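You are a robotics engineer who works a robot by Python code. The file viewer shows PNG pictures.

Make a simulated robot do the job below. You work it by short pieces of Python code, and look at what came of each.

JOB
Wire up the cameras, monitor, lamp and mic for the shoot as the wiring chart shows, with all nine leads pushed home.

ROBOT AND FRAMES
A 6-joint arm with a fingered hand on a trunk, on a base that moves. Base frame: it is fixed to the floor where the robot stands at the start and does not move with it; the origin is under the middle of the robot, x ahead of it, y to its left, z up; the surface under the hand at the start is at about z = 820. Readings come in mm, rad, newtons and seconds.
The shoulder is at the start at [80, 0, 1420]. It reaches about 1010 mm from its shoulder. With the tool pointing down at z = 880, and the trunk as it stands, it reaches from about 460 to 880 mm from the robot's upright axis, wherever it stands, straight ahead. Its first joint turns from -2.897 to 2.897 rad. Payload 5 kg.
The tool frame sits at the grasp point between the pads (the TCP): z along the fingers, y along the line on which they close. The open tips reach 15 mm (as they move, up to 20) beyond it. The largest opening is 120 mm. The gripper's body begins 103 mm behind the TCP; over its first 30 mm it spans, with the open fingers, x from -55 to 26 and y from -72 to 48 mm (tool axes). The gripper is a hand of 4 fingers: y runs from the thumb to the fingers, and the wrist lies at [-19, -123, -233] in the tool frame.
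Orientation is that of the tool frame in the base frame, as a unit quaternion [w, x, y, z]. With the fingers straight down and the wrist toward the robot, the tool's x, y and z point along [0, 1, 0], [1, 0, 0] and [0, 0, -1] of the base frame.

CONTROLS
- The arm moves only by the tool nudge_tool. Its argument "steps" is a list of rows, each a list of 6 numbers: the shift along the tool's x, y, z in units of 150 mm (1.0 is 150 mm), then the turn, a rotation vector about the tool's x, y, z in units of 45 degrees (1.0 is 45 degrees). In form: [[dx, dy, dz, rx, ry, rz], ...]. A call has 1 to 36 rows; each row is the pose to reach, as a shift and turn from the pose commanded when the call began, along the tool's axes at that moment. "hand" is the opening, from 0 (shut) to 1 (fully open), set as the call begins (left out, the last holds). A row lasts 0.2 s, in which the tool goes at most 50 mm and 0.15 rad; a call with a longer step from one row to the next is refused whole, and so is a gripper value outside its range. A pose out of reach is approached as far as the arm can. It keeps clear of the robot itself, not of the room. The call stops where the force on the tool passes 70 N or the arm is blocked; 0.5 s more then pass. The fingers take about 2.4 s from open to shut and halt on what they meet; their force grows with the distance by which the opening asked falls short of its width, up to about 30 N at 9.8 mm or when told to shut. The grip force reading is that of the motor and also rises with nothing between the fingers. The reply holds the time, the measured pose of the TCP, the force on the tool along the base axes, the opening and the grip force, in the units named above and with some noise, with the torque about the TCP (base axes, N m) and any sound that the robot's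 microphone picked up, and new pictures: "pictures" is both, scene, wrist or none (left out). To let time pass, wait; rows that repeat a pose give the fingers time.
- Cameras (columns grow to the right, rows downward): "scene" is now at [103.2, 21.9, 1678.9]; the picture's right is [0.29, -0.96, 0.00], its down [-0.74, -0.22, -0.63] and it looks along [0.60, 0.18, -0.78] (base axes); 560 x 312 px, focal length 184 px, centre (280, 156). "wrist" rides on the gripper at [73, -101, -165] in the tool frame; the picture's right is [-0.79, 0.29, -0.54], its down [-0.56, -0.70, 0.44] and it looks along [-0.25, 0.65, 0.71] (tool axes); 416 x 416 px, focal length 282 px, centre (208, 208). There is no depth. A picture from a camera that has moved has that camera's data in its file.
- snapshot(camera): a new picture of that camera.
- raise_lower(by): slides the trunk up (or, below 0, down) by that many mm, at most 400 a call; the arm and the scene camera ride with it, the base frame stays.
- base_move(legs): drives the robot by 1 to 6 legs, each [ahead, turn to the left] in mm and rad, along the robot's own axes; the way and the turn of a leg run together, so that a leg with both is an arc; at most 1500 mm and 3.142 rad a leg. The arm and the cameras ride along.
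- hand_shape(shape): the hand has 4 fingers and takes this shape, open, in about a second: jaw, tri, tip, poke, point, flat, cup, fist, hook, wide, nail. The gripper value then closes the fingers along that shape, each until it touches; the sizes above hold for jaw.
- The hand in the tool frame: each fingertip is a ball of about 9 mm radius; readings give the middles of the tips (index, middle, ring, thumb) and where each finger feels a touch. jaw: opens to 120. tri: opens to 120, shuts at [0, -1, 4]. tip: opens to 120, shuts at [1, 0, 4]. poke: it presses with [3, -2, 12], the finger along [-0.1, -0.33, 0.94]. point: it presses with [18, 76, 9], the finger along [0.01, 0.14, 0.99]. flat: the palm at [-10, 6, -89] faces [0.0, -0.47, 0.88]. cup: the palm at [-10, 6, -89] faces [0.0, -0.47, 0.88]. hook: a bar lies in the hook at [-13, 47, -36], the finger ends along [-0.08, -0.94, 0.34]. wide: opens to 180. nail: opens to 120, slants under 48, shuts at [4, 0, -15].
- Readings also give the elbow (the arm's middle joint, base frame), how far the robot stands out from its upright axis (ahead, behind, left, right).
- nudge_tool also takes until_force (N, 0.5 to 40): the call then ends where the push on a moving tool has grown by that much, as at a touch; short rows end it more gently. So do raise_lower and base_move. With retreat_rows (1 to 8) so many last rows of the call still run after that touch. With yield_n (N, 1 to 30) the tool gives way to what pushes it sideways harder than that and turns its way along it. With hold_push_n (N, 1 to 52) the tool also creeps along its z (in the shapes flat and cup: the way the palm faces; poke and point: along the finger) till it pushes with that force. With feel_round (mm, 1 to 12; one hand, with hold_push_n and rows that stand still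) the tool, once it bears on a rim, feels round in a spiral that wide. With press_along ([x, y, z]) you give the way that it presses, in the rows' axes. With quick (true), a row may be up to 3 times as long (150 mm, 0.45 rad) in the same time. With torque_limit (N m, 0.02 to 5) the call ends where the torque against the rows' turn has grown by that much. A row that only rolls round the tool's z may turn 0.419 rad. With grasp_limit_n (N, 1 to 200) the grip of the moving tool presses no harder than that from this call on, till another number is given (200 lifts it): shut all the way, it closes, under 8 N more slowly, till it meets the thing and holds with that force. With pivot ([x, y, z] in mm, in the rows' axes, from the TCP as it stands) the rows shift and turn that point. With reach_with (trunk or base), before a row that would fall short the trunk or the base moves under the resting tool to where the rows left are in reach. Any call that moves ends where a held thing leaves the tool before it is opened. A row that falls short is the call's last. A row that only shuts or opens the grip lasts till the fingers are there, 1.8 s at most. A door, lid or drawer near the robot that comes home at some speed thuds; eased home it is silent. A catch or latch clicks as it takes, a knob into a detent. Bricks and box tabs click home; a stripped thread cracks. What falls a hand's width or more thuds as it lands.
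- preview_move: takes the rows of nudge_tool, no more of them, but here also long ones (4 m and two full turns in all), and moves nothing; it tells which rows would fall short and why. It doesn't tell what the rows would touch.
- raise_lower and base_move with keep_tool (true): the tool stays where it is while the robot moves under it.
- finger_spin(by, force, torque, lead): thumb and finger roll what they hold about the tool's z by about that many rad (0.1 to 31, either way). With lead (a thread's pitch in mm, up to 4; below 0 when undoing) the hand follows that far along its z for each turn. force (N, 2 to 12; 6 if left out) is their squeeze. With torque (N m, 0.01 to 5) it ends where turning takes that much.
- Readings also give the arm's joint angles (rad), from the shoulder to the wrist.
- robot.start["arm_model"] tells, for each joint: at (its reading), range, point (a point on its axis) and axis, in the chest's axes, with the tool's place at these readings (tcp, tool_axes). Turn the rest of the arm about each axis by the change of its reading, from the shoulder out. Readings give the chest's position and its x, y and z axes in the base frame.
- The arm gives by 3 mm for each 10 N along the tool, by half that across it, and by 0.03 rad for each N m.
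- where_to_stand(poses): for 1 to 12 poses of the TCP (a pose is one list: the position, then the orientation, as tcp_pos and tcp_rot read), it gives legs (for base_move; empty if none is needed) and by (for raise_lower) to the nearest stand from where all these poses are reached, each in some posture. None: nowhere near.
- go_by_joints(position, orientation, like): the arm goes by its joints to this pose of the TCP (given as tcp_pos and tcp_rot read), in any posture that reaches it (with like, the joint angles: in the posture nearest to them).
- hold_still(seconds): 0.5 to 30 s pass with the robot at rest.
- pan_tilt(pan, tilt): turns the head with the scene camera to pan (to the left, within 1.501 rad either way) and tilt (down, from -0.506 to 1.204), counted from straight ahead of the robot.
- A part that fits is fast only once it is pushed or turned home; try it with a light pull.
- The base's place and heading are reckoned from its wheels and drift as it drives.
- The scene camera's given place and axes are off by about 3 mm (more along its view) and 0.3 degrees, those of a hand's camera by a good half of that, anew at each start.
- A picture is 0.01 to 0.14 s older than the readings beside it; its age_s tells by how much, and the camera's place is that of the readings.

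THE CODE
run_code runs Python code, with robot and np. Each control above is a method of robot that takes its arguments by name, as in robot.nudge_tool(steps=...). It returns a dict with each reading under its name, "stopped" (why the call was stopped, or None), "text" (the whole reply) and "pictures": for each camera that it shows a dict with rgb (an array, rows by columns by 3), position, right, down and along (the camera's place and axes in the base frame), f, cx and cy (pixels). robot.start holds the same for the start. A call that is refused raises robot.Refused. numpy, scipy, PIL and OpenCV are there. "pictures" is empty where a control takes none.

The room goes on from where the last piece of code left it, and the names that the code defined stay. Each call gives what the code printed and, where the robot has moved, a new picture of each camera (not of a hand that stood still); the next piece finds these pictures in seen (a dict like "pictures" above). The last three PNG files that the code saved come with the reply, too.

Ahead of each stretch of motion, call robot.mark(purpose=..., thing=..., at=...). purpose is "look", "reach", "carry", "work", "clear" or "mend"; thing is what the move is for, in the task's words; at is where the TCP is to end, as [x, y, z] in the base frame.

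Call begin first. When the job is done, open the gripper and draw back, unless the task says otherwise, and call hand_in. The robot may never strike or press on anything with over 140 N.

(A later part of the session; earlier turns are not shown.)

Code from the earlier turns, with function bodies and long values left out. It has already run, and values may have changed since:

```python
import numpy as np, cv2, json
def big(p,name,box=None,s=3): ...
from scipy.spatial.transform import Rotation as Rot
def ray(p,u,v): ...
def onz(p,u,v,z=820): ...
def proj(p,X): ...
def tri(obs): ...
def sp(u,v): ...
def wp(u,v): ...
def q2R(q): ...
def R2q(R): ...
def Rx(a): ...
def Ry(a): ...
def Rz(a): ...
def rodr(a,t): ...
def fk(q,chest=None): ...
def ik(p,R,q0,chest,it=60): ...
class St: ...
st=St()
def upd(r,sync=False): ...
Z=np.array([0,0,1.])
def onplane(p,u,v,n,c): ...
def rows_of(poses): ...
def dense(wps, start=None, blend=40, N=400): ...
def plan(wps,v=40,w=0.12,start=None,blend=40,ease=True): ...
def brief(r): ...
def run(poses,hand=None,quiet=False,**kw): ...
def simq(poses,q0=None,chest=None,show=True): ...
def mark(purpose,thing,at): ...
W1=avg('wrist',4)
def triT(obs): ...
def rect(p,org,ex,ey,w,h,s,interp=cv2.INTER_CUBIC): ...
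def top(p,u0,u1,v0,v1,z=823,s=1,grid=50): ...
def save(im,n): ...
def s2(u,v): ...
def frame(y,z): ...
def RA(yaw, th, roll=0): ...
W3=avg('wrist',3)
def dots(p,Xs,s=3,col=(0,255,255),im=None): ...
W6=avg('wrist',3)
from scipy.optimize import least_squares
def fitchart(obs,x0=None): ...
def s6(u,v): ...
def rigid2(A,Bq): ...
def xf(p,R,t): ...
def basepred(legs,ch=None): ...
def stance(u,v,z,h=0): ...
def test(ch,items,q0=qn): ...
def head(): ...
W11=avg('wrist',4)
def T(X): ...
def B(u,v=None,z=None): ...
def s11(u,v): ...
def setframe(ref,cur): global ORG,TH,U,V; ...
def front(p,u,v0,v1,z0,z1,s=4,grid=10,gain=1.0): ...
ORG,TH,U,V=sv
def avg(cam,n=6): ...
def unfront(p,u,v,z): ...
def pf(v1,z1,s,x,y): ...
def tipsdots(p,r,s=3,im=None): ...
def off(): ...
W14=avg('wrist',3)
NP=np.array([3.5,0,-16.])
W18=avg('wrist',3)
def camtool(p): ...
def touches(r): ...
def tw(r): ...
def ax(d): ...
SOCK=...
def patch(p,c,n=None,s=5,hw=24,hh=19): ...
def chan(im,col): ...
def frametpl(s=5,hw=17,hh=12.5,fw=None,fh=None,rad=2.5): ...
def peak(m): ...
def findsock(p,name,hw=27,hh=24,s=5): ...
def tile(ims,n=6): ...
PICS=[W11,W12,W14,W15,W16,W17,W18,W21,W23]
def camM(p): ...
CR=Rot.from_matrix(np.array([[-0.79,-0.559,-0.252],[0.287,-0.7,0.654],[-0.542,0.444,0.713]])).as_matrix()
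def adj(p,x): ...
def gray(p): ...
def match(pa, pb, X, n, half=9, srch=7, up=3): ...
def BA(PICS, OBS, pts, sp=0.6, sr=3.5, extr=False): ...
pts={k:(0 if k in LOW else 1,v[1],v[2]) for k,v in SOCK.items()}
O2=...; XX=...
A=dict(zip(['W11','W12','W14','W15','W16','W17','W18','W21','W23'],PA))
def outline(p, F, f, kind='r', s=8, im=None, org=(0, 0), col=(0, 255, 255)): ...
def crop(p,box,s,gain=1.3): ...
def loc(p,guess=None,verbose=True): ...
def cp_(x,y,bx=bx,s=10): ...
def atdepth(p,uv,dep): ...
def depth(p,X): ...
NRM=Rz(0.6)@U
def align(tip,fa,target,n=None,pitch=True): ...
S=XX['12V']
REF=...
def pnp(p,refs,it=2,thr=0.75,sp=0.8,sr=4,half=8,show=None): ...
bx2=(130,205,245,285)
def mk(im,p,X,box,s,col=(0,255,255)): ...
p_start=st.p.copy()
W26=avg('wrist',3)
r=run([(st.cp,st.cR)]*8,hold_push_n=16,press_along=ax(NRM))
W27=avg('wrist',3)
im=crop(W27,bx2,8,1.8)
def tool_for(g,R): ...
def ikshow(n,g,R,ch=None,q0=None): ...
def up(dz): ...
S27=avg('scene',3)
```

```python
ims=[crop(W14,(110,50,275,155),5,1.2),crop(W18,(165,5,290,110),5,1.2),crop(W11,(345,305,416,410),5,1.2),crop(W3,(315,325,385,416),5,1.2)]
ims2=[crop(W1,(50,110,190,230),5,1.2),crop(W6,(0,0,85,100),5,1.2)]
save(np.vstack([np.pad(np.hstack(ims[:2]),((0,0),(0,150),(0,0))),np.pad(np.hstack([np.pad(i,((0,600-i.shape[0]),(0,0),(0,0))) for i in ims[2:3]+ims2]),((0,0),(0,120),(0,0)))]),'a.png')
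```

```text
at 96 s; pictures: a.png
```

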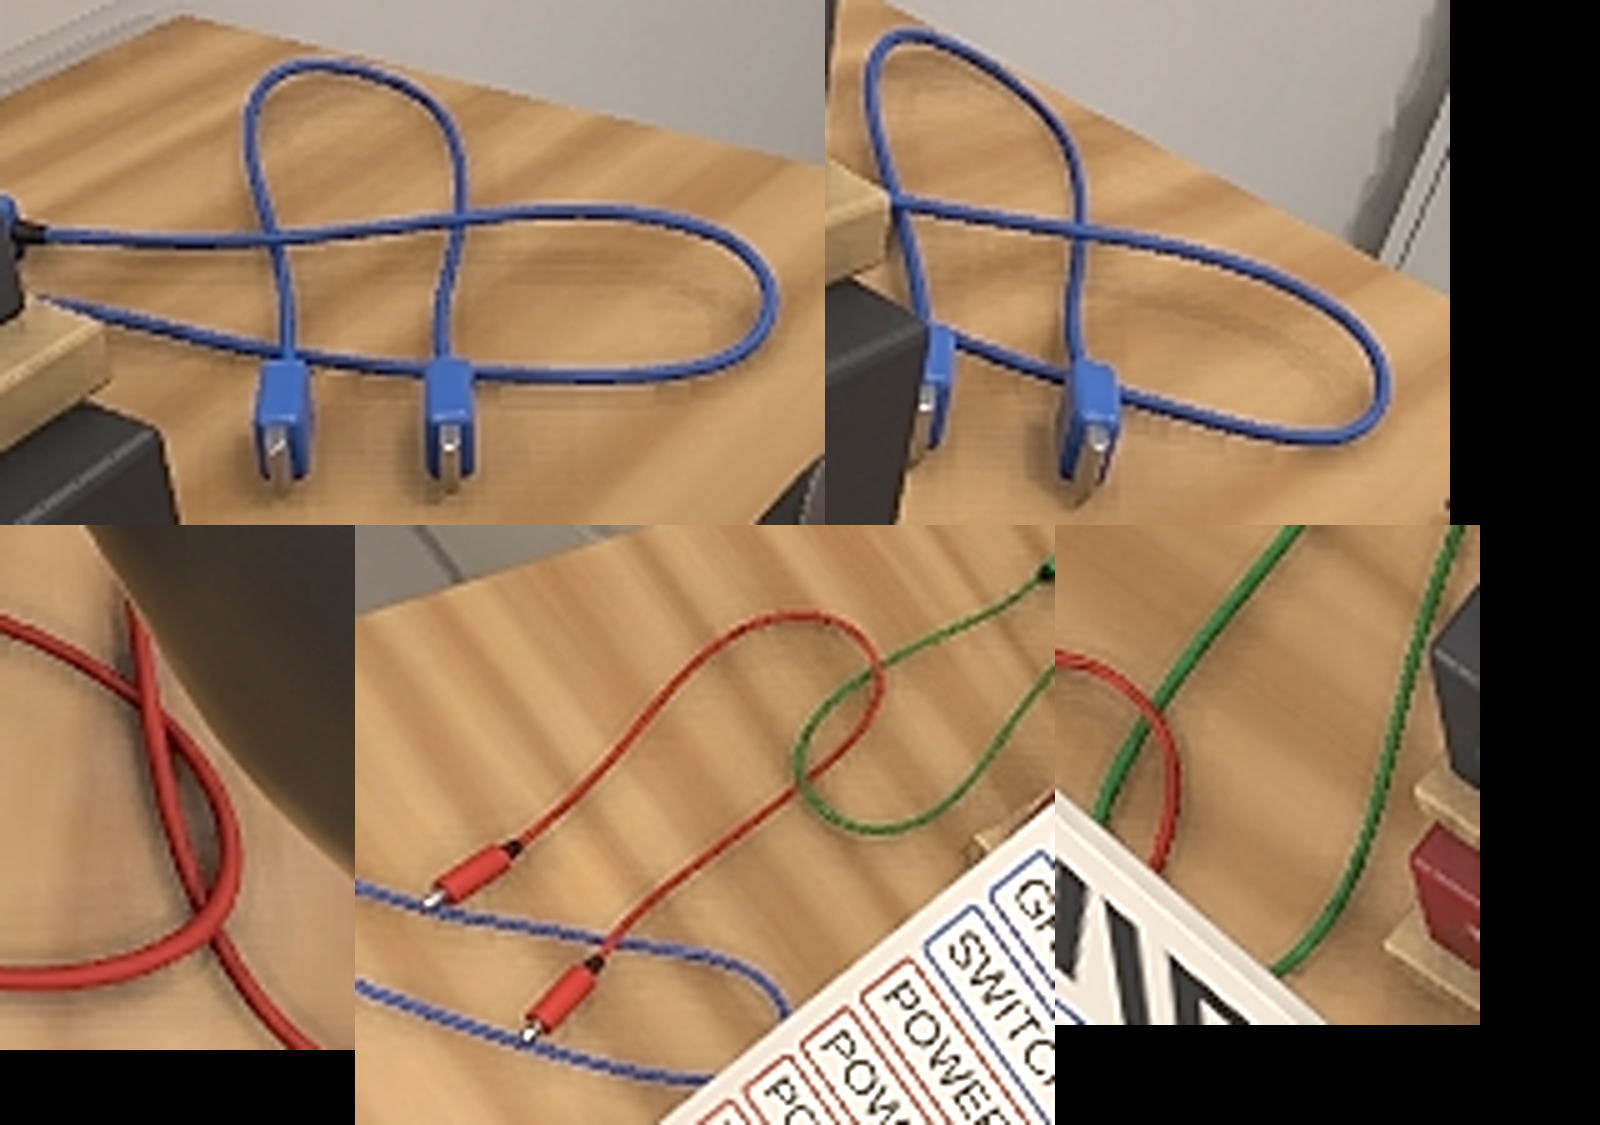

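```python
BOX={'table':(488,1163,-226,889,780,820),'board':(872,1020,68,690,820,839),'low':(882,1010,80,682,820,901),'shelfb':(897,1020,68,690,900,912),
'lamp':(912,952,83,167,912,1032),'mon':(909,955,180,338,912,1040),'grey':(907,1010,350,465,912,1012),'black':(905,1030,475,620,912,1022),'mic':(905,965,632,685,912,1068),
'wshelf':(900,1180,-230,890,1350,2000),'wall':(1172,1300,-2000,2000,0,2500)}
HS=[('cam',(73,-101,-165),20),('bracket',(35,-95,-178),14),('wrist',(-19,-123,-233),50),('cuff',(-19,-85,-182),40),('palm',(-15,-45,-130),42),('palm2',(-15,10,-105),42),('mcp',(8,45,-78),16),('mcp3',(-38,45,-78),16),('thumbb',(0,-50,-85),24),('thk',(3,-45,-26),12),('dip',(4,40,-26),10),('pip',(5,54,-48),11),('ring',(-36,25,-40),10),('ringp',(-36,45,-45),11)]
def boxd(X,b):
    d=np.maximum(np.maximum(np.array(b[0::2])-X,X-np.array(b[1::2])),0); return np.linalg.norm(d)
def clear(poses,qs,ch=None,top=4):
    ch=ch or st.chest; best={}
    for j,((p,R),q) in enumerate(zip(poses,qs)):
        pts=fk(q,ch)[2]; sph=[(n,p+R@np.array(c,float),r) for n,c,r in HS]
        sph+=[('fore',pts[3]+(pts[5]-pts[3])*t,42) for t in (.2,.4,.6,.8)]+[('elbow',pts[3],62)]+[('upper',pts[1]+(pts[3]-pts[1])*t,60) for t in (.5,.75)]
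        for n,c,r in sph:
            c=T(c)
            for k,b in BOX.items():
                d=boxd(c,b)-r
                if (n,k) not in best or d<best[(n,k)][0]: best[(n,k)]=(d,j)
    print('clear',[(k[0],k[1],round(v[0]),v[1]) for k,v in sorted(best.items(),key=lambda kv:kv[1][0])[:top]])
def chk(P,ch=None,q0=None):
    qs=simq(P,q0,ch); clear(P,qs,ch); return qs
def wpt(u,v,z,yaw,th=20,roll=0):
    R=RA(yaw,th,roll); return (tool_for(B(u,v,z),R),R)
chk([(st.cp,st.cR)])
P=plan([(st.cp-18*NRM+22*Z,st.cR),wpt(800,130,960,10),wpt(850,20,1030,70),wpt(895,-25,1035,115)],v=40,w=0.13,blend=30); qs=chk(P)
for dz in (-110,-140):
    ikshow('b6',B(908,-35,831),RA(127,20),up(dz),qs[-1]); ikshow('hov',B(895,-25,1035+dz),RA(115,20),up(dz),qs[-1]); ikshow('OUT',B(868,402,861),RA(0,20),up(dz));ikshow('INA',B(868,463,861),RA(0,20),up(dz)); ikshow('monV',B(893,293,928),RA(0,20),up(dz));ikshow('greyV',B(893,378,928),RA(0,20),up(dz))
print(robot.preview_move(steps=rows_of(P))['text'])
```

```text
n 1 worst 0.0 qend [-0.36, 0.48, 0.0, 1.2, -0.72, -1.63, 2.0] maxstep 0.0
clear [('cam', 'mon', -6, 0), ('thk', 'low', -2, 0), ('dip', 'low', 5, 0), ('pip', 'low', 12, 0)]
n 19 worst 0.0 qend [0.44, 0.8, 0.0, 1.13, 0.71, -1.7, -0.62] maxstep 0.21
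clear [('cam', 'mon', 7, 0), ('thk', 'low', 10, 0), ('dip', 'low', 17, 0), ('pip', 'low', 24, 0)]
b6      [0.43, 1.02, 0.0, 0.4, 0.73, -1.45, -1.11] 0.0 0.0 elbow [ 575.  -31. 1114.] wrist [ 868. -185. 1027.]
hov     [0.44, 0.8, 0.0, 1.13, 0.71, -1.7, -0.62] 0.0 0.0 elbow [ 531.   -8. 1036.] wrist [ 824. -164. 1121.]
OUT     [-0.69, 0.76, 0.0, 1.02, -0.74, -1.87, 2.13] 0.0 0.0 elbow [ 498.  323. 1024.] wrist [ 772.  525. 1057.]
INA     [-0.76, 0.91, 0.0, 0.73, -0.71, -1.81, 2.28] 0.0 0.0 elbow [ 512.  364. 1073.] wrist [ 772.  586. 1057.]
monV    [-0.52, 0.7, 0.0, 1.34, -0.79, -1.94, 1.82] 0.0 0.0 elbow [ 510.  272. 1006.] wrist [ 797.  416. 1124.]
greyV   [-0.63, 0.82, 0.0, 1.11, -0.77, -1.94, 1.99] 0.0 0.0 elbow [ 520.  318. 1042.] wrist [ 797.  501. 1124.]
b6      [0.43, 0.98, 0.0, 0.59, 0.72, -1.56, -1.02] 0.0 0.0 elbow [ 567.  -27. 1067.] wrist [ 868. -185. 1027.]
hov     [0.44, 0.8, 0.0, 1.13, 0.71, -1.7, -0.62] 0.0 0.0 elbow [ 531.   -8. 1006.] wrist [ 824. -164. 1091.]
OUT     [-0.69, 0.77, 0.0, 1.09, -0.76, -1.92, 2.07] 0.0 0.0 elbow [501. 325. 998.] wrist [ 772.  525. 1057.]
INA     [-0.76, 0.91, 0.0, 0.82, -0.73, -1.87, 2.22] 0.0 0.0 elbow [ 512.  364. 1042.] wrist [ 772.  586. 1057.]
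monV    [-0.52, 0.73, 0.0, 1.37, -0.81, -1.99, 1.77] 0.0 0.0 elbow [518. 275. 985.] wrist [ 797.  416. 1124.]
greyV   [-0.63, 0.84, 0.0, 1.15, -0.79, -1.98, 1.93] 0.0 0.0 elbow [ 525.  322. 1020.] wrist [ 797.  501. 1124.]
every row is in reach
fingertips at the last pose, as now bent (base frame): [[893.0, -105.0, 1032.0], [892.0, -141.0, 1078.0], [898.0, -164.0, 1079.0], [873.0, -116.0, 1034.0]]
at 96 s; pictures: scene, wrist
```

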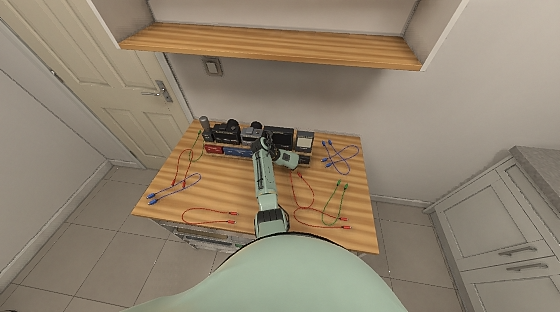

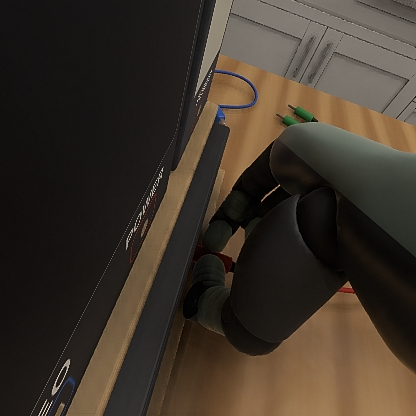

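```python
mark('clear','red power lead',B(800,130,945))
r=run([(st.cp,st.cR)],hand=0.2)
P=plan([(st.cp-12*NRM+26*Z,st.cR),wpt(790,110,950,10)],v=35,w=0.13,blend=15)
r=run(P,hand=0.33)
W28=avg('wrist',3)
mark('reach','blue video lead',B(908,-35,831))
P=plan([wpt(840,20,1015,65),wpt(890,-30,1030,120)],v=40,w=0.13,blend=30); chk(P)
r=run(P)
r=robot.raise_lower(by=-135); upd(r,True); print(T(st.p+st.R@NP))
W29=avg('wrist',3)
save(np.hstack([crop(W28,(0,0,416,416),2,1.1),crop(W29,(0,0,416,416),2,1.1)]),'a.png')
save(top(W29,850,1130,-220,70,z=830,s=4,grid=20),'b.png')
```

```text
clock: 98.5 | tcp_pos: [878.3, 101.3, 846.4] | contact_force: [-0.3, -0.2, -0.6] | mean force: [-0.55, -0.25, 0.36] | ft_torque: [-0.02, 0.0, 0.03] | width: 25.6 | finger_force: 0.0 | joint angles: [-0.367, 0.473, 0.0, 1.216, -0.723, -1.637, 2.005] | joints allow a turn about the tool's z of: [1.047, -4.712]
clock: 100.1 | tcp_pos: [796.2, 36.9, 932.1] | contact_force: [0.1, 0.0, -0.7] | ft_torque: [0.01, -0.02, 0.02] | width: 39.4 | finger_force: 0.1 | joint angles: [-0.225, 0.204, 0.0, 1.885, -0.649, -1.707, 1.477] | joints allow a turn about the tool's z of: [0.524, -3.316]
n 16 worst 0.0 qend [0.45, 0.83, 0.0, 1.07, 0.73, -1.74, -0.72] maxstep 0.17
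clear [('dip', 'lamp', 78, 5), ('pip', 'lamp', 84, 5), ('mcp', 'lamp', 88, 4), ('wrist', 'wshelf', 92, 15)]
clock: 103.7 | tcp_pos: [878.1, -112.6, 1012.3] | contact_force: [0.4, 0.2, 0.1] | ft_torque: [0.0, -0.04, -0.04] | width: 39.3 | finger_force: 0.0 | joint angles: [0.445, 0.836, 0.0, 1.042, 0.731, -1.714, -0.726] | joints allow a turn about the tool's z of: [2.094, -0.349]
[896.7 -32.  893.8]
at 106 s; pictures: scene, wrist, a.png, b.png
```

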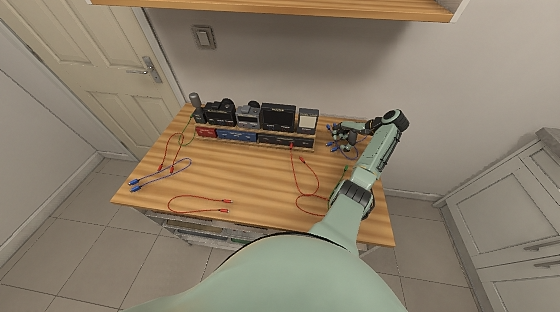

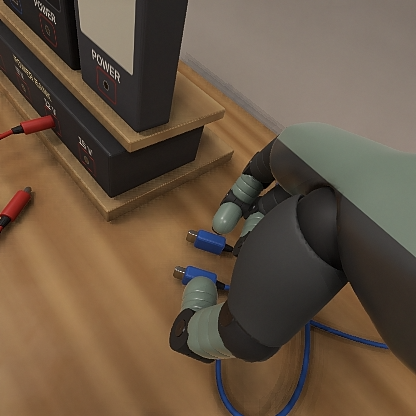

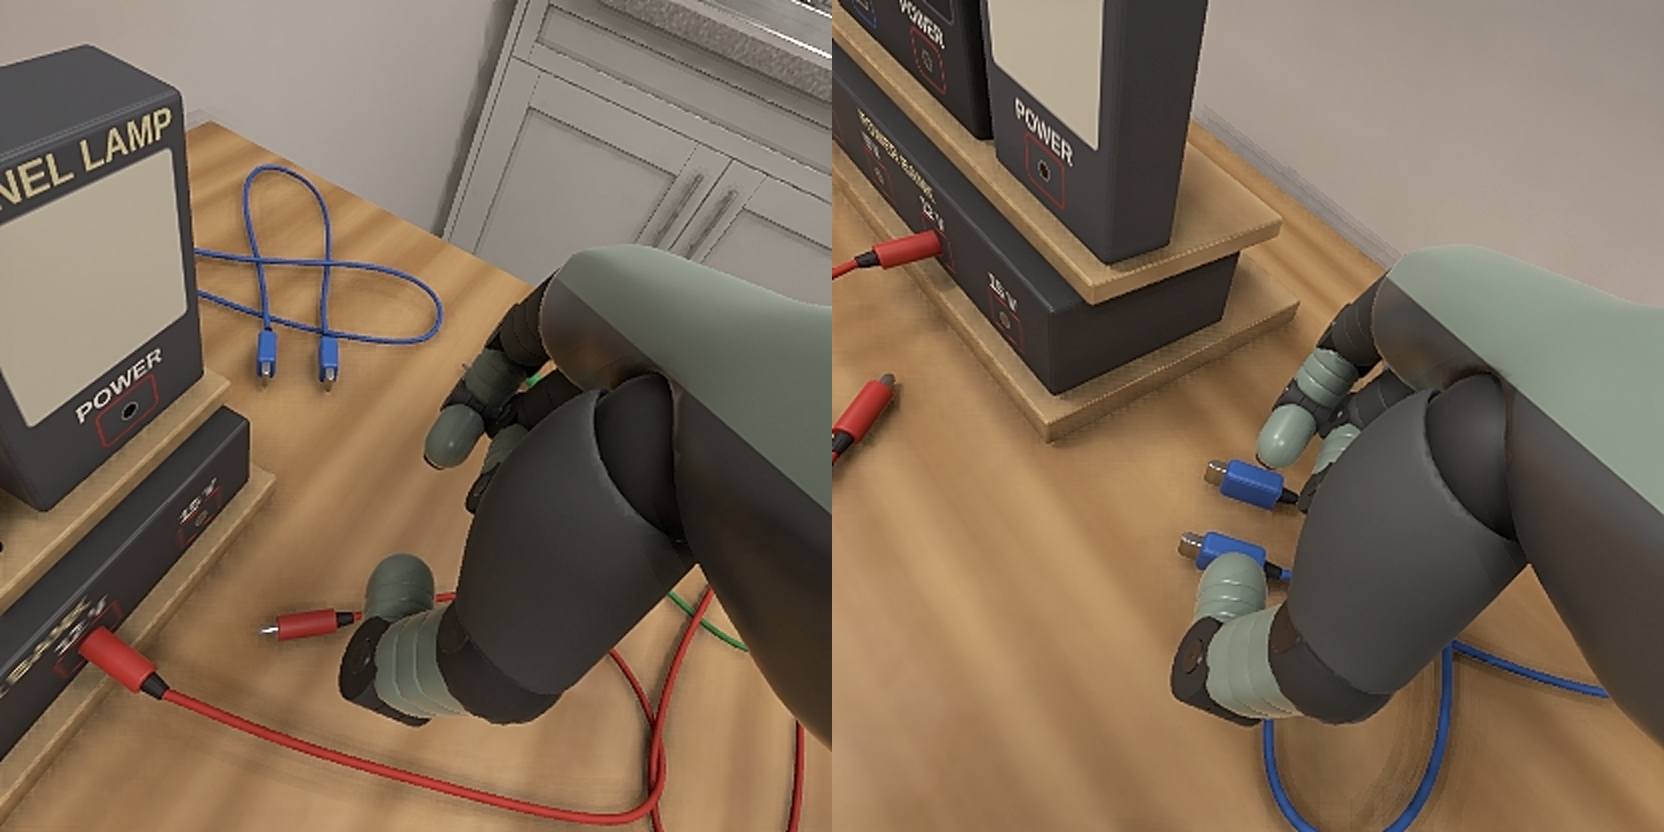

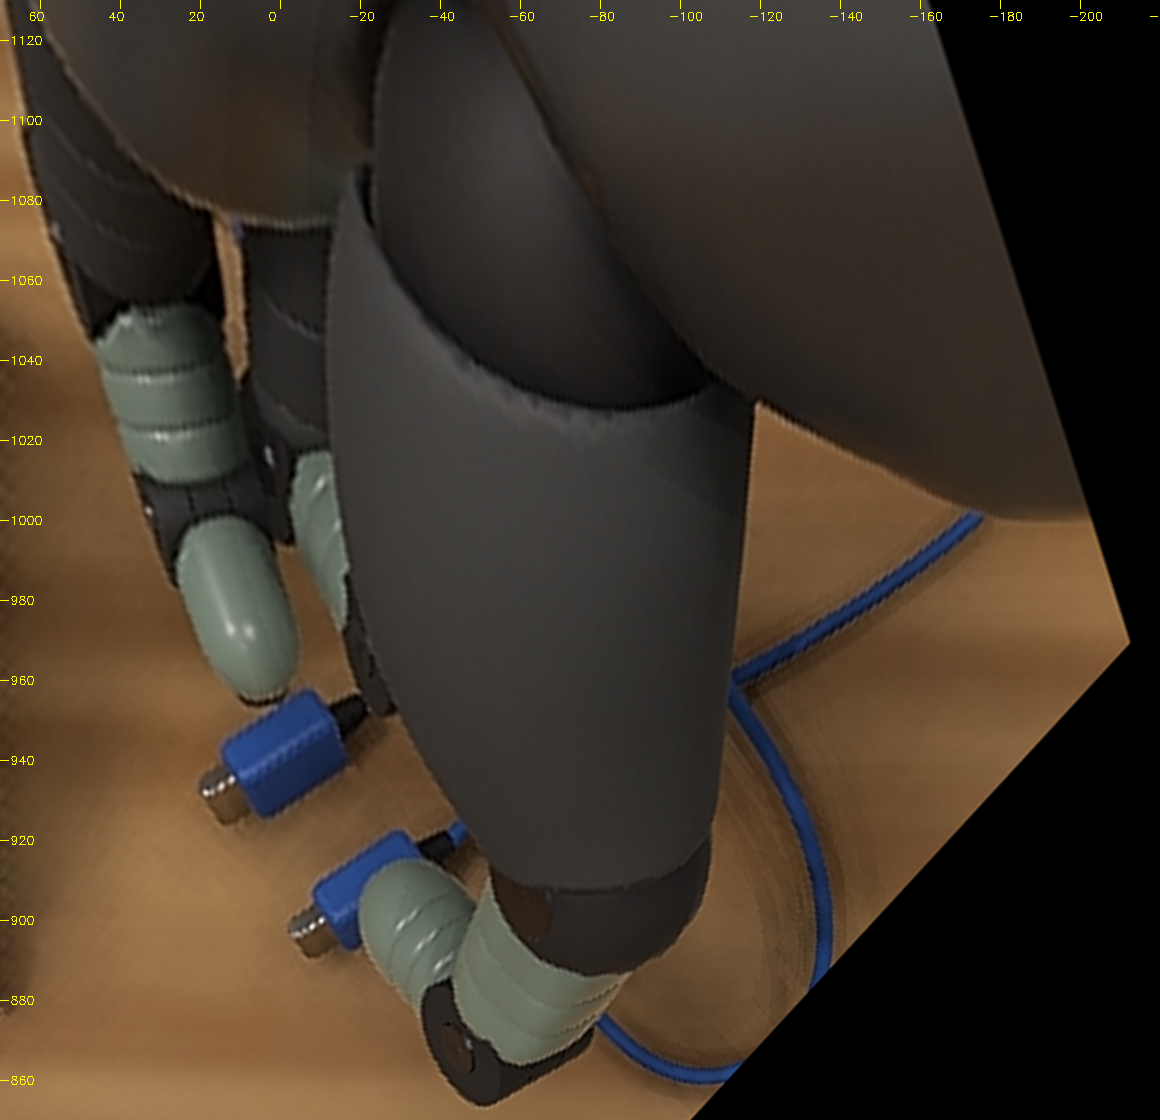

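```python
BL_,BW,BT=26.5,19,10.5; SL,SW,ST=9,14,4.5
def boxout(p,F,f,roll,im,org,s,col=(0,255,255)):
    l=np.cross(Z,f); l/=np.linalg.norm(l); n=np.cross(f,l); Rr=Rot.from_rotvec(f*np.radians(roll)).as_matrix(); l=Rr@l; n=Rr@n
    def pl(Xs): cv2.polylines(im,[np.round((proj(p,np.array(Xs))-org)*s*16).astype(np.int32)],False,col,1,cv2.LINE_AA,4)
    for a,b,w,t in ((0,-BL_,BW,BT),(0,SL,SW,ST)):
        cs=[w/2*l*i+t/2*n*j for i,j in ((1,1),(1,-1),(-1,-1),(-1,1),(1,1))]
        pl([F+a*f+c for c in cs]); pl([F+b*f+c for c in cs])
        for c in cs[:4]: pl([F+a*f+c,F+b*f+c])
    return im
def fdir(yaw,pitch=0): return np.cos(np.radians(pitch))*(Rz(yaw)@U)+np.sin(np.radians(pitch))*Z
print(triT([(W29,*(np.array([1213-832,465])/2)),(A['W14'],*wp(497,412))]),triT([(W29,*(np.array([1186-832,538])/2)),(A['W14'],*wp(600,412))]))
ims=[]
for w,box in ((W29,(168,220,238,295)),(A['W14'],(150,100,220,175))):
    im=crop(w,box,10,1.3)
    boxout(w,B(935,9.5,830.5),fdir(122),90,im,box[:2],10); boxout(w,B(899.5,-11,830.5),fdir(124),90,im,box[:2],10); ims.append(im)
save(np.hstack(ims+[cv2.resize(crop(W28,(115,120,185,195),10,1.3),(700,750))]),'a.png')
```

```text
(array([925.4,  13.1, 843.4]), [[0.3, -0.6], [0.4, 0.3]]) (array([892.3,  -7.7, 843.1]), [[0.5, -0.7], [0.6, 0.3]])
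at 106 s; pictures: none, as the robot has not moved
```

View /workdir/runs/start0/a.png

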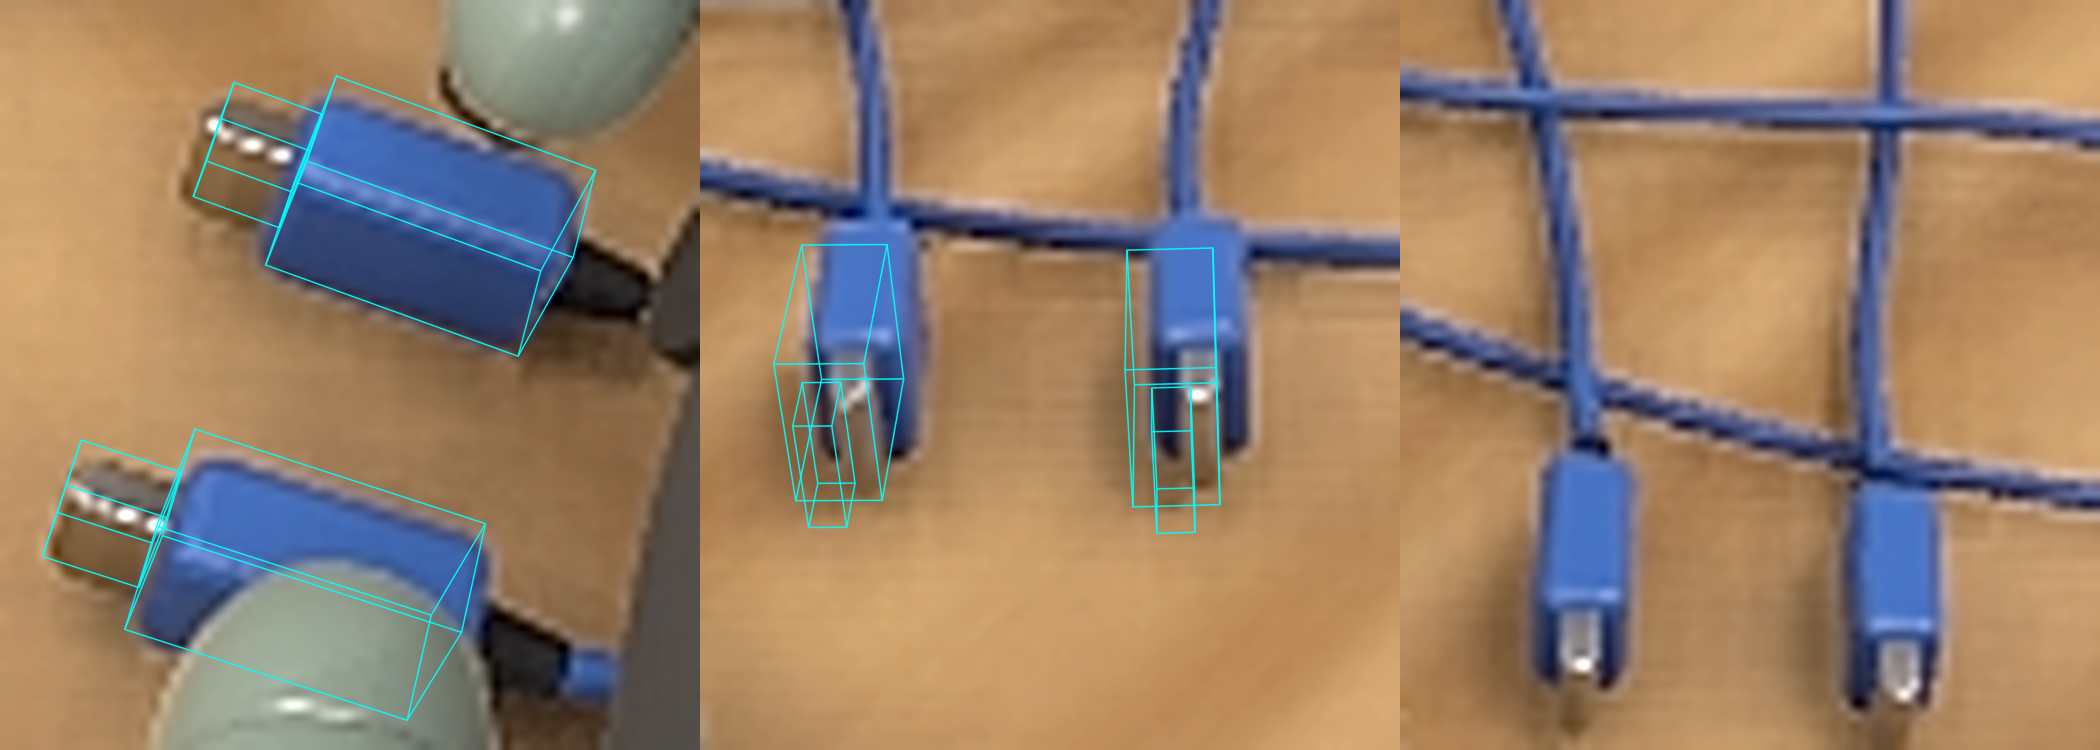

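```python
for k in SOCK:
    if k in XX: SOCK[k][:3]=T(XX[k]).tolist()
def ext(p,e):
    M=camM(p); q=dict(p); q['position']=p['position']+M@e[:3]; q['right'],q['down'],q['along']=(M@Rot.from_rotvec(e[3:]*1e-3).as_matrix()).T; return q
PICS2=PICS+[W28,W29]; O3=list(O2); ims=[]
for i in (9,10):
    for k in SOCK:
        o=findsock(PICS2[i],k)
        if o is not None:
            ims.append(o[2])
            if o[1]>0.6 and k!='12V': O3.append((i,k,o[0]))
    for pa,ks in REF:
        for n in ks:
            if n in SOCK: continue
            m=match(pa,PICS2[i],XX[n],NRM,half=7,srch=7)
            if m is not None and m[1]>0.85: O3.append((i,n,m[0]))
print(len(O3)-len(O2)); save(tile(ims),'c.png')
def BA2(PICS,OBS,pts,sp=0.5,sr=2.5):
    names=sorted({k for i,k,uv in OBS}); ix={k:j for j,k in enumerate(names)}
    def X(x,k):
        v,z=x[11+2*ix[k]:13+2*ix[k]]; return B(x[0 if pts[k][0]==0 else 1]+x[2]*1e-3*(v-180),v,z)
    o=11+2*len(names)
    def cams(x): return [ext(adj(p,x[o+6*i:o+6*i+6]),x[5:11]) for i,p in enumerate(PICS)]
    def res(x):
        ps=cams(x); XX={k:X(x,k) for k in names}
        r=[(proj(ps[i],XX[k])-uv)/0.3 for i,k,uv in OBS]
        r.append(np.array([(XX[k][2]-x[3 if pts[k][0]==0 else 4])/0.1 for k in names if k in SOCK]))
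        r.append((x[o:].reshape(-1,6)/[sp,sp,sp,sr,sr,sr]).ravel()); r.append(x[5:11]/[1.8,1.8,2.5,3,3,3])
        return np.concatenate(r)
    x0=np.r_[887,912,-10,859,926,np.zeros(6),np.array([pts[k][1:] for k in names]).ravel(),np.zeros(6*len(PICS))]
    s=least_squares(res,x0,loss='soft_l1',f_scale=2); x=s.x; sd=np.sqrt(np.diag(np.linalg.pinv(s.jac.T@s.jac)))
    print('planes',x[:5],'sd',sd[:5],'ext',x[5:11],'sd',sd[5:11],'rms',(0.3*np.sqrt(np.mean(s.fun[:2*len(OBS)]**2))).round(2))
    return {k:X(x,k) for k in names},cams(x),x[o:].reshape(-1,6),x[:5],x[5:11]
XX2,PA2,dx,pl2,EX=BA2(PICS2,O3,pts)
print(dx[-3:]); print('ext in tool',CR@EX[:3])
for k in SOCK:
    if k in XX2: print(k,T(XX2[k]))
print(triT([(PA2[10],*(np.array([1213-832,465])/2)),(PA2[2],*wp(497,412))]),triT([(PA2[10],*(np.array([1186-832,538])/2)),(PA2[2],*wp(600,412))]))
A2=dict(zip(['W11','W12','W14','W15','W16','W17','W18','W21','W23','W28','W29'],PA2))
print('r5 tip',triT([(A2['W16'],*wp(455,969)),(A2['W18'],*wp(526,760)),(A2['W14'],*wp(443,972)),(A2['W12'],*wp(417,1008)),(A2['W11'],*wp(449,1044))]))
print('r6 tip',triT([(A2['W28'],265/2,631/2),(A2['W29'],(888-832)/2,379/2)]))
print('board foot',triT([(A2['W16'],*wp(515,598)),(A2['W18'],*wp(567,424)),(A2['W14'],*wp(507,591)),(A2['W29'],(1050-832)/2,440/2)]))
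```

```text
29
planes [884.9 910.   -6.2 857.5 923.8] sd [0.6 0.6 3.4 1.5 1.5] ext [ 1.   2.2  2.  -2.8 -1.6  2.6] sd [0.8 1.  1.5 1.7 2.1 2.5] rms 0.54
[[-0.4 -0.3  0.   0.7  3.1 -1.1]
 [ 0.2  0.4  0.2  0.3 -0.4  2.1]
 [ 0.2 -0.1 -0.3  0.5  4.   1. ]]
ext in tool [-2.5  0.   1.8]
15V [885.3 119.6 857.5]
12V [884.9 183.2 857.5]
9V [884.5 246.7 857.4]
lamp [910.3 123.6 923.9]
monP [909.7 220.1 923.8]
(array([925.2,  11.8, 838.9]), [[0.4, -0.7], [0.5, 0.4]]) (array([892. ,  -9.1, 838.6]), [[0.5, -0.7], [0.6, 0.3]])
r5 tip (array([809. , 181.8, 825.9]), [[0.6, 0.5], [-0.1, -0.2], [0.7, 0.2], [-0.4, -0.2], [-0.5, -0.1]])
r6 tip (array([834.8, 138.8, 827.2]), [[-0.4, -0.3], [-0.6, 0.3]])
board foot (array([876.1,  72.9, 821.8]), [[-0.4, -1.2], [-1.6, 0.7], [0.1, -1.0], [-1.8, 1.4]])
at 106 s; pictures: c.png
```

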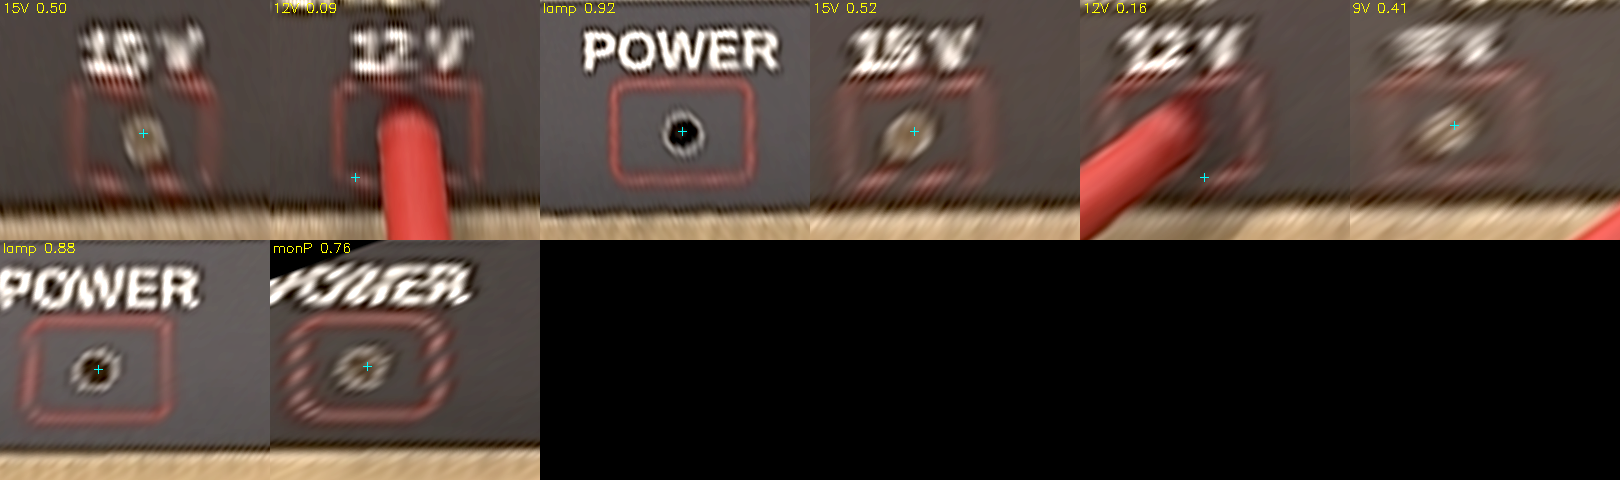

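```python
XX=XX2; A=A2; NRM=Rz(0.4)@U
for k in SOCK:
    if k in XX: SOCK[k][:3]=T(XX[k]).tolist()
REF=[(A['W11'],REF[0][1]),(A['W14'],REF[1][1])]
def shot(n=3): return ext(avg('wrist',n),EX)
BL_,BW,BT=26,20,10.5; SL,SW,ST=9,14.5,4.5
ims=[]
for w,box in ((A['W29'],(168,220,238,295)),(A['W14'],(150,100,220,175))):
    im=crop(w,box,8,1.3)
    boxout(w,B(931,6.7,830.3),fdir(122),90,im,box[:2],8); boxout(w,B(897,-14,830.3),fdir(124),90,im,box[:2],8); ims.append(im)
save(np.hstack(ims),'d.png')
```

```text
at 106 s; pictures: d.png
```

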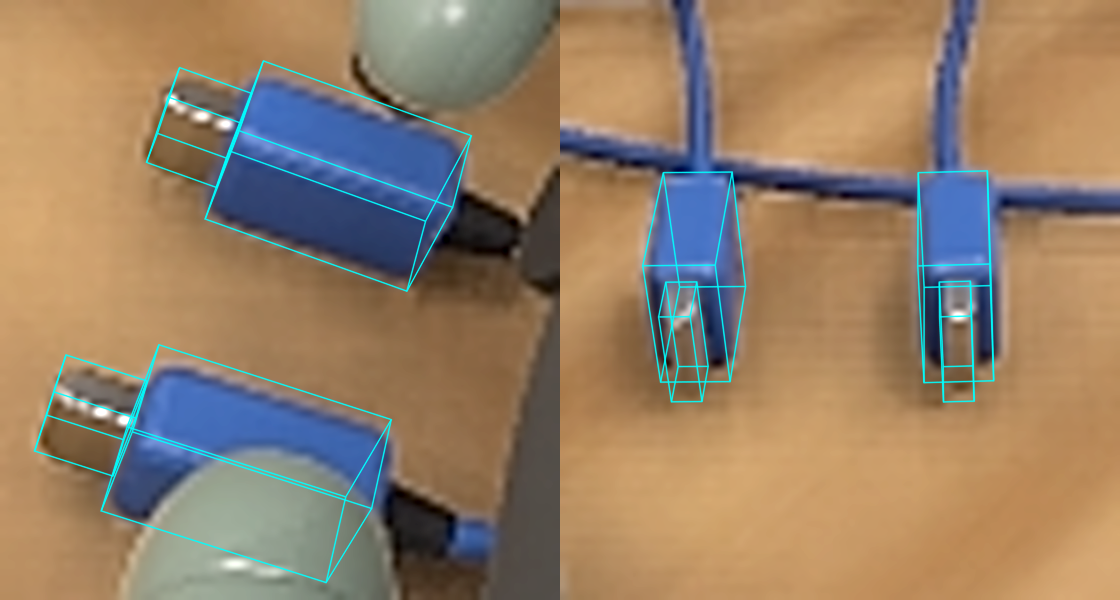

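```python
f=fdir(124); l=np.cross(Z,f); c=B(896.3,-14.4,0)-13*f; Rg=RA(124,20)
def at(c,dl,z,R,df=0,l=None,f=None):
    f=R[:,0]*[1,1,0]; f=f/np.linalg.norm(f); l=np.cross(Z,f)
    g=c+dl*l+df*f; g[2]=z; return (tool_for(g,R)+OFF,R)
OFF=off()
mark('work','blue video lead, lay its plug flat',tool_for(c+30*l+837*Z,Rg))
P=plan([at(c,12,856,Rg),at(c,12,845,Rg)],v=20,blend=6); chk(P); r=run(P)
print(T(st.p+st.R@NP),T(c+12*l))
r=run(plan([at(c,13,842,Rg),at(c,28,837,Rg),at(c,37,835,Rg)],v=4,blend=3,ease=False),until_force=5)
print(T(st.p+st.R@NP),tw(r))
W30=shot(); save(crop(W30,(130,170,290,330),5),'a1.png')
```

```text
n 4 worst 0.0 qend [0.44, 0.86, 0.0, 0.85, 0.72, -1.64, -0.89] maxstep 0.07
clear [('thk', 'table', 22, 3), ('ring', 'table', 24, 3), ('dip', 'table', 25, 3), ('ringp', 'table', 28, 3)]
clock: 107.1 | tcp_pos: [876.0, -113.5, 829.6] | contact_force: [0.7, -0.9, 0.7] | ft_torque: [0.01, -0.02, 0.02] | width: 39.3 | finger_force: 0.0 | joint angles: [0.442, 0.859, 0.0, 0.86, 0.719, -1.649, -0.887] | joints allow a turn about the tool's z of: [2.443, -0.175]
[893.5 -31.8 845.8] [893.6 -31.9   0. ]
clock: 108.8 | tcp_pos: [852.9, -124.7, 819.7] | contact_force: [-0.7, 0.2, 0.2] | ft_torque: [0.01, -0.01, -0.01] | width: 39.5 | finger_force: 0.1 | joint angles: [0.475, 0.806, 0.0, 0.932, 0.724, -1.682, -0.897] | joints allow a turn about the tool's z of: [2.618, -0.349]
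[871.5 -45.1 835.9] []
at 109 s; pictures: scene, wrist, a1.png
```

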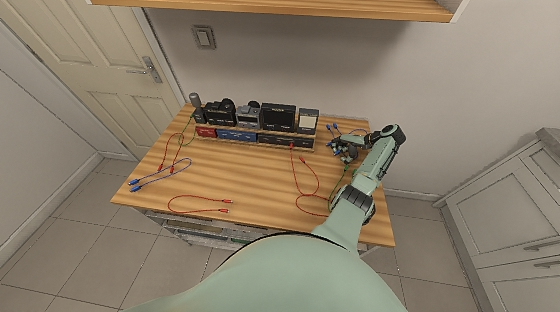

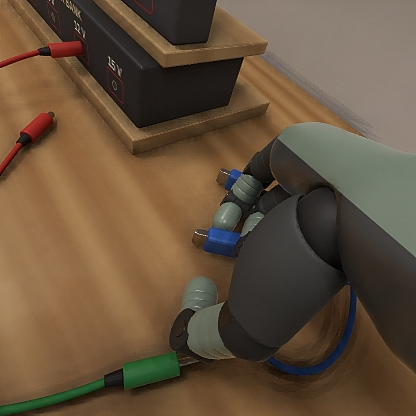

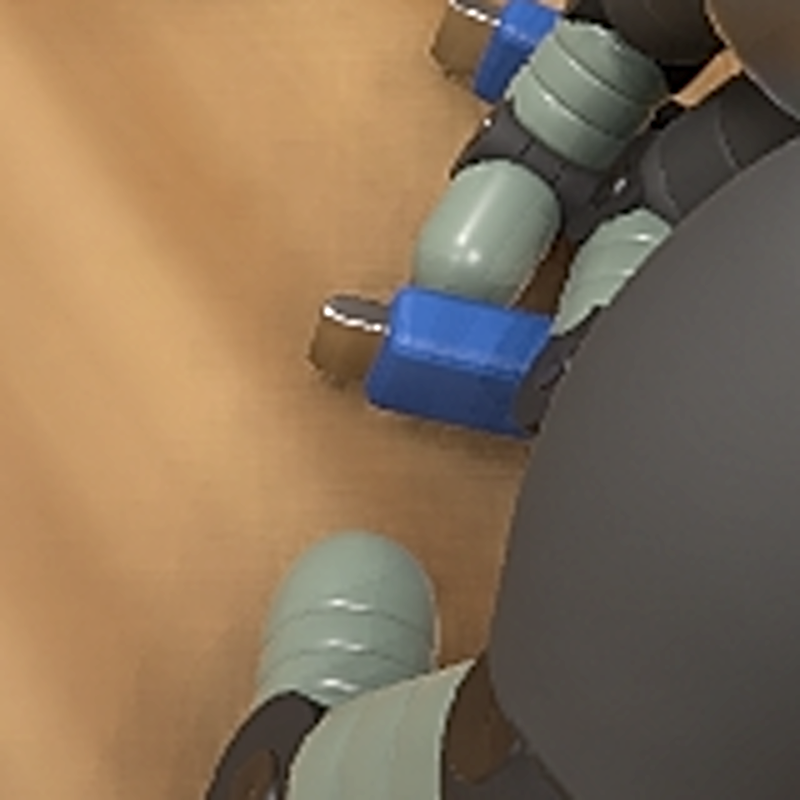

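```python
mark('reach','blue video lead',st.p)
r=run([(st.cp-5*l-2*Z-2*f,Rg)],hand=0.0,grasp_limit_n=14)
print(T(st.p+st.R@NP),tw(r),r['fingertips'])
W31=shot(); save(crop(W31,(130,170,290,330),4),'a2.png')
P=plan([(st.cp+45*Z,Rg),wpt(790,10,930,95),wpt(700,130,940,45),wpt(690,330,930,10,20,15),wpt(760,420,880,0,20,50)],v=35,w=0.12,blend=35); qs=chk(P); print(qs[:,5].round(2).min())
print(T(wpt(760,420,880,0,20,50)[0]+RA(0,20,50)@[-19,-123,-233]))
```

```text
clock: 109.5 | tcp_pos: [859.0, -123.0, 817.7] | contact_force: [0.7, -0.3, 1.4] | ft_torque: [0.02, -0.02, -0.01] | width: 30.1 | finger_force: 0.3 | touch: [[1.6, 14.1, -14.1], [-11.8, 5.8, -27.0], -, -] | joint angles: [0.468, 0.824, 0.0, 0.894, 0.721, -1.665, -0.908] | joints allow a turn about the tool's z of: [2.618, -0.175]
[877.4 -42.8 833.9] [[889.7, -35.8, 831.4], [892.4, -54.5, 839.0], None, None] [[3.3, 22.4, -14.3], [-11.1, -5.0, -55.8], [-32.7, -9.4, -65.1], [3.1, -24.3, -15.7]]
n 25 worst 79.4 qend [-0.52, 0.37, 0.0, 1.93, 0.05, -1.96, 2.31] maxstep 0.24
clear [('ringp', 'table', 23, 24), ('dip', 'table', 26, 24), ('pip', 'table', 27, 24), ('thk', 'table', 27, 0)]
-2.01
[ 664.6  348.8 1100.3]
at 110 s; pictures: scene, wrist, a2.png
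```

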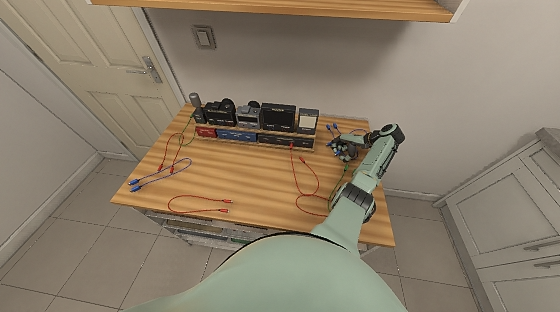

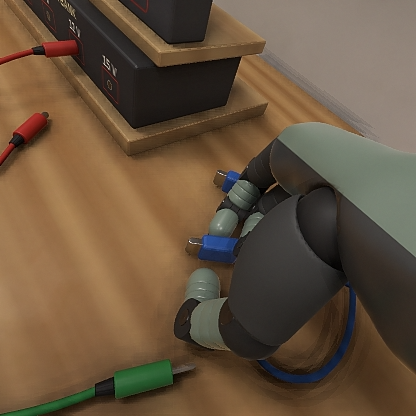

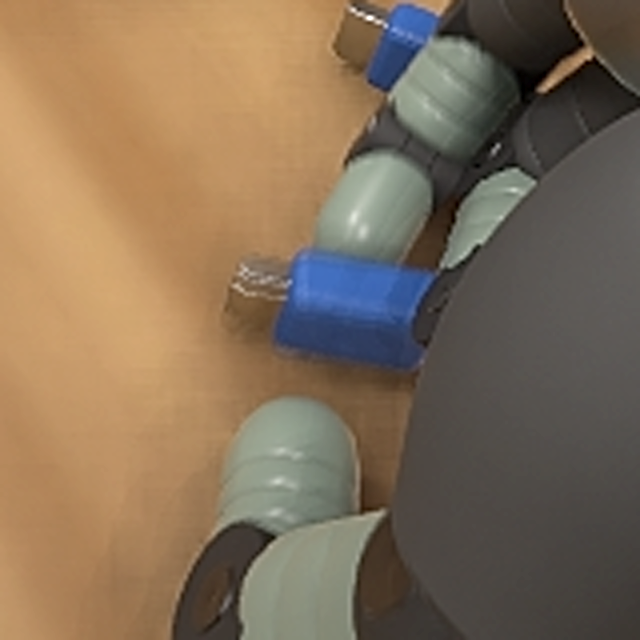

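```python
r=run([(st.cp+2*Z,Rg)]*3,hand=0.0,grasp_limit_n=14)
print(T(st.p+st.R@NP),tw(r),r['fingertips'])
W31=shot(); save(crop(W31,(130,170,290,330),4),'a2.png')
for dz in (90,130):
    P=plan([wpt(800,0,940,95),wpt(730,130,930,45),wpt(720,330,920,10,20,15),wpt(770,420,875,0,20,50)],start=(st.cp+dz*Z,Rg),v=35,w=0.12,blend=35); qs=chk(P,up(dz)); print(qs[:,5].round(2).min())
    ikshow('repick',B(770,420,831),RA(0,25),up(dz),qs[-1]);ikshow('OUT',B(868,402,861),RA(0,25),up(dz),qs[-1]);ikshow('INA',B(868,463,861),RA(0,25),up(dz),qs[-1])
```

```text
clock: 112.6 | tcp_pos: [860.0, -122.7, 817.6] | contact_force: [0.2, 0.3, 0.1] | mean force: [-0.18, -0.39, 0.18] | ft_torque: [0.01, 0.01, 0.01] | width: 10.0 | finger_force: 13.6 | touch: [[2.4, 7.5, -11.8], -, -, [2.8, -4.0, -13.2]] | joint angles: [0.466, 0.824, 0.0, 0.899, 0.721, -1.667, -0.902] | joints allow a turn about the tool's z of: [2.618, -0.349]
[878.4 -42.4 833.8] [[884.4, -37.9, 829.5], None, None, [874.9, -44.4, 831.0]] [[4.7, 15.6, -16.5], [-11.7, -3.0, -68.9], [-32.6, -5.9, -77.4], [2.2, -11.9, -17.8]]
n 24 worst 0.0 qend [-0.51, 0.28, 0.0, 1.75, 0.05, -1.7, 2.29] maxstep 0.23
clear [('ringp', 'table', 18, 23), ('dip', 'table', 21, 23), ('pip', 'table', 22, 23), ('ring', 'table', 32, 23)]
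-2.01
repick  [-0.83, 0.5, 0.0, 1.17, -0.76, -1.83, 2.35] 0.0 0.0 elbow [ 415.  302. 1020.] wrist [ 658.  543. 1018.]
OUT     [-0.7, 0.71, 0.0, 0.9, -0.76, -1.7, 2.31] 0.0 0.0 elbow [ 484.  318. 1073.] wrist [ 756.  525. 1048.]
INA     [-0.78, 0.9, 0.0, 0.53, -0.74, -1.61, 2.48] 0.0 0.0 elbow [ 508.  367. 1135.] wrist [ 755.  586. 1048.]
n 24 worst 0.0 qend [-0.51, 0.25, 0.0, 1.67, 0.05, -1.59, 2.28] maxstep 0.21
clear [('ringp', 'table', 18, 23), ('dip', 'table', 21, 23), ('pip', 'table', 22, 23), ('ring', 'table', 32, 23)]
-1.91
repick  [-0.83, 0.51, 0.0, 1.04, -0.74, -1.74, 2.44] 0.0 0.0 elbow [ 417.  304. 1062.] wrist [ 658.  543. 1018.]
OUT     [-0.7, 0.73, 0.0, 0.74, -0.75, -1.59, 2.4] 0.0 0.0 elbow [ 490.  322. 1120.] wrist [ 756.  525. 1048.]
INA     [-0.78, 0.95, 0.0, 0.31, -0.74, -1.48, 2.6] 9.5 1.4 elbow [ 516.  374. 1193.] wrist [ 750.  580. 1052.]
at 113 s; pictures: scene, wrist, a2.png
```

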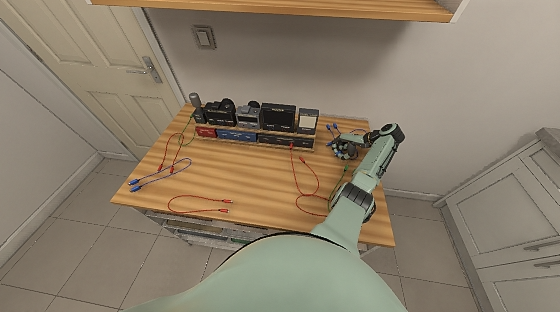

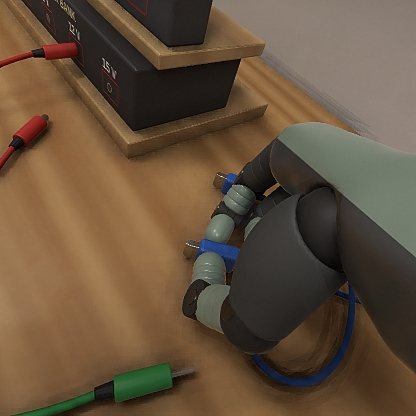

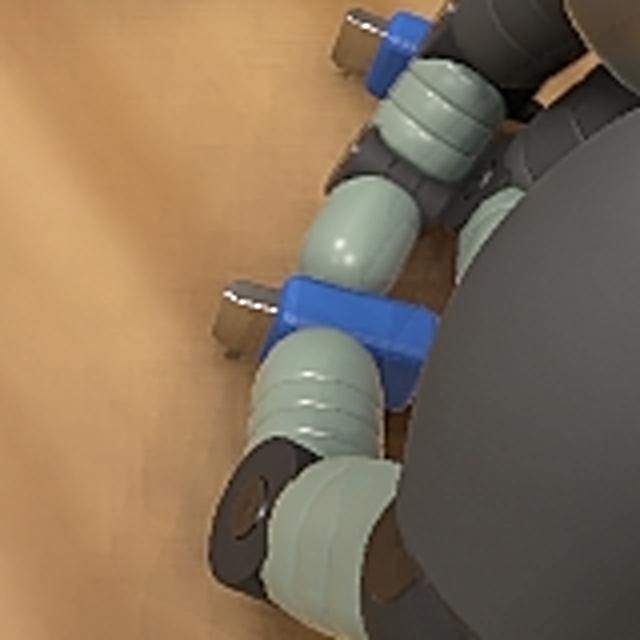

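```python
mark('carry','blue video lead to the switcher',wpt(770,420,875,0,20,50)[0])
r=robot.raise_lower(by=110); upd(r,True); brief(r)
P=plan([wpt(790,10,945,95),wpt(725,150,940,40)],v=35,w=0.12,blend=35); chk(P)
r=run(P)
def overview(name='o.png',u0=480,u1=1170,v0=-230,v1=890,s=1.3):
    global SC
    SC=avg('scene',3); save(top(SC,u0,u1,v0,v1,s=s),name)
overview(v1=560,s=1.5)
```

```text
clock: 114.8 | tcp_pos: [859.4, -124.0, 929.6] | contact_force: [0.3, -0.9, 0.6] | ft_torque: [0.0, 0.02, 0.03] | width: 9.6 | finger_force: 14.1 | touch: [[2.6, 7.9, -13.7], -, -, [4.8, -4.4, -13.9]] | joint angles: [0.468, 0.826, 0.0, 0.899, 0.721, -1.67, -0.902]
n 14 worst 0.0 qend [-0.19, -0.03, 0.0, 2.23, -0.37, -1.56, 1.01] maxstep 0.23
clear [('dip', 'shelfb', 79, 2), ('pip', 'lamp', 83, 2), ('dip', 'low', 87, 6), ('pip', 'shelfb', 88, 2)]
clock: 118.2 | tcp_pos: [726.8, 81.8, 924.8] | contact_force: [-0.4, -0.4, -0.6] | ft_torque: [0.01, -0.04, 0.0] | width: 9.5 | finger_force: 13.9 | touch: [[3.8, 8.2, -13.5], -, -, [3.3, -3.6, -14.0]] | joint angles: [-0.187, -0.035, 0.0, 2.232, -0.375, -1.559, 1.009] | joints allow a turn about the tool's z of: [0.524, -2.443]
at 118 s; pictures: scene, wrist, o.png
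```

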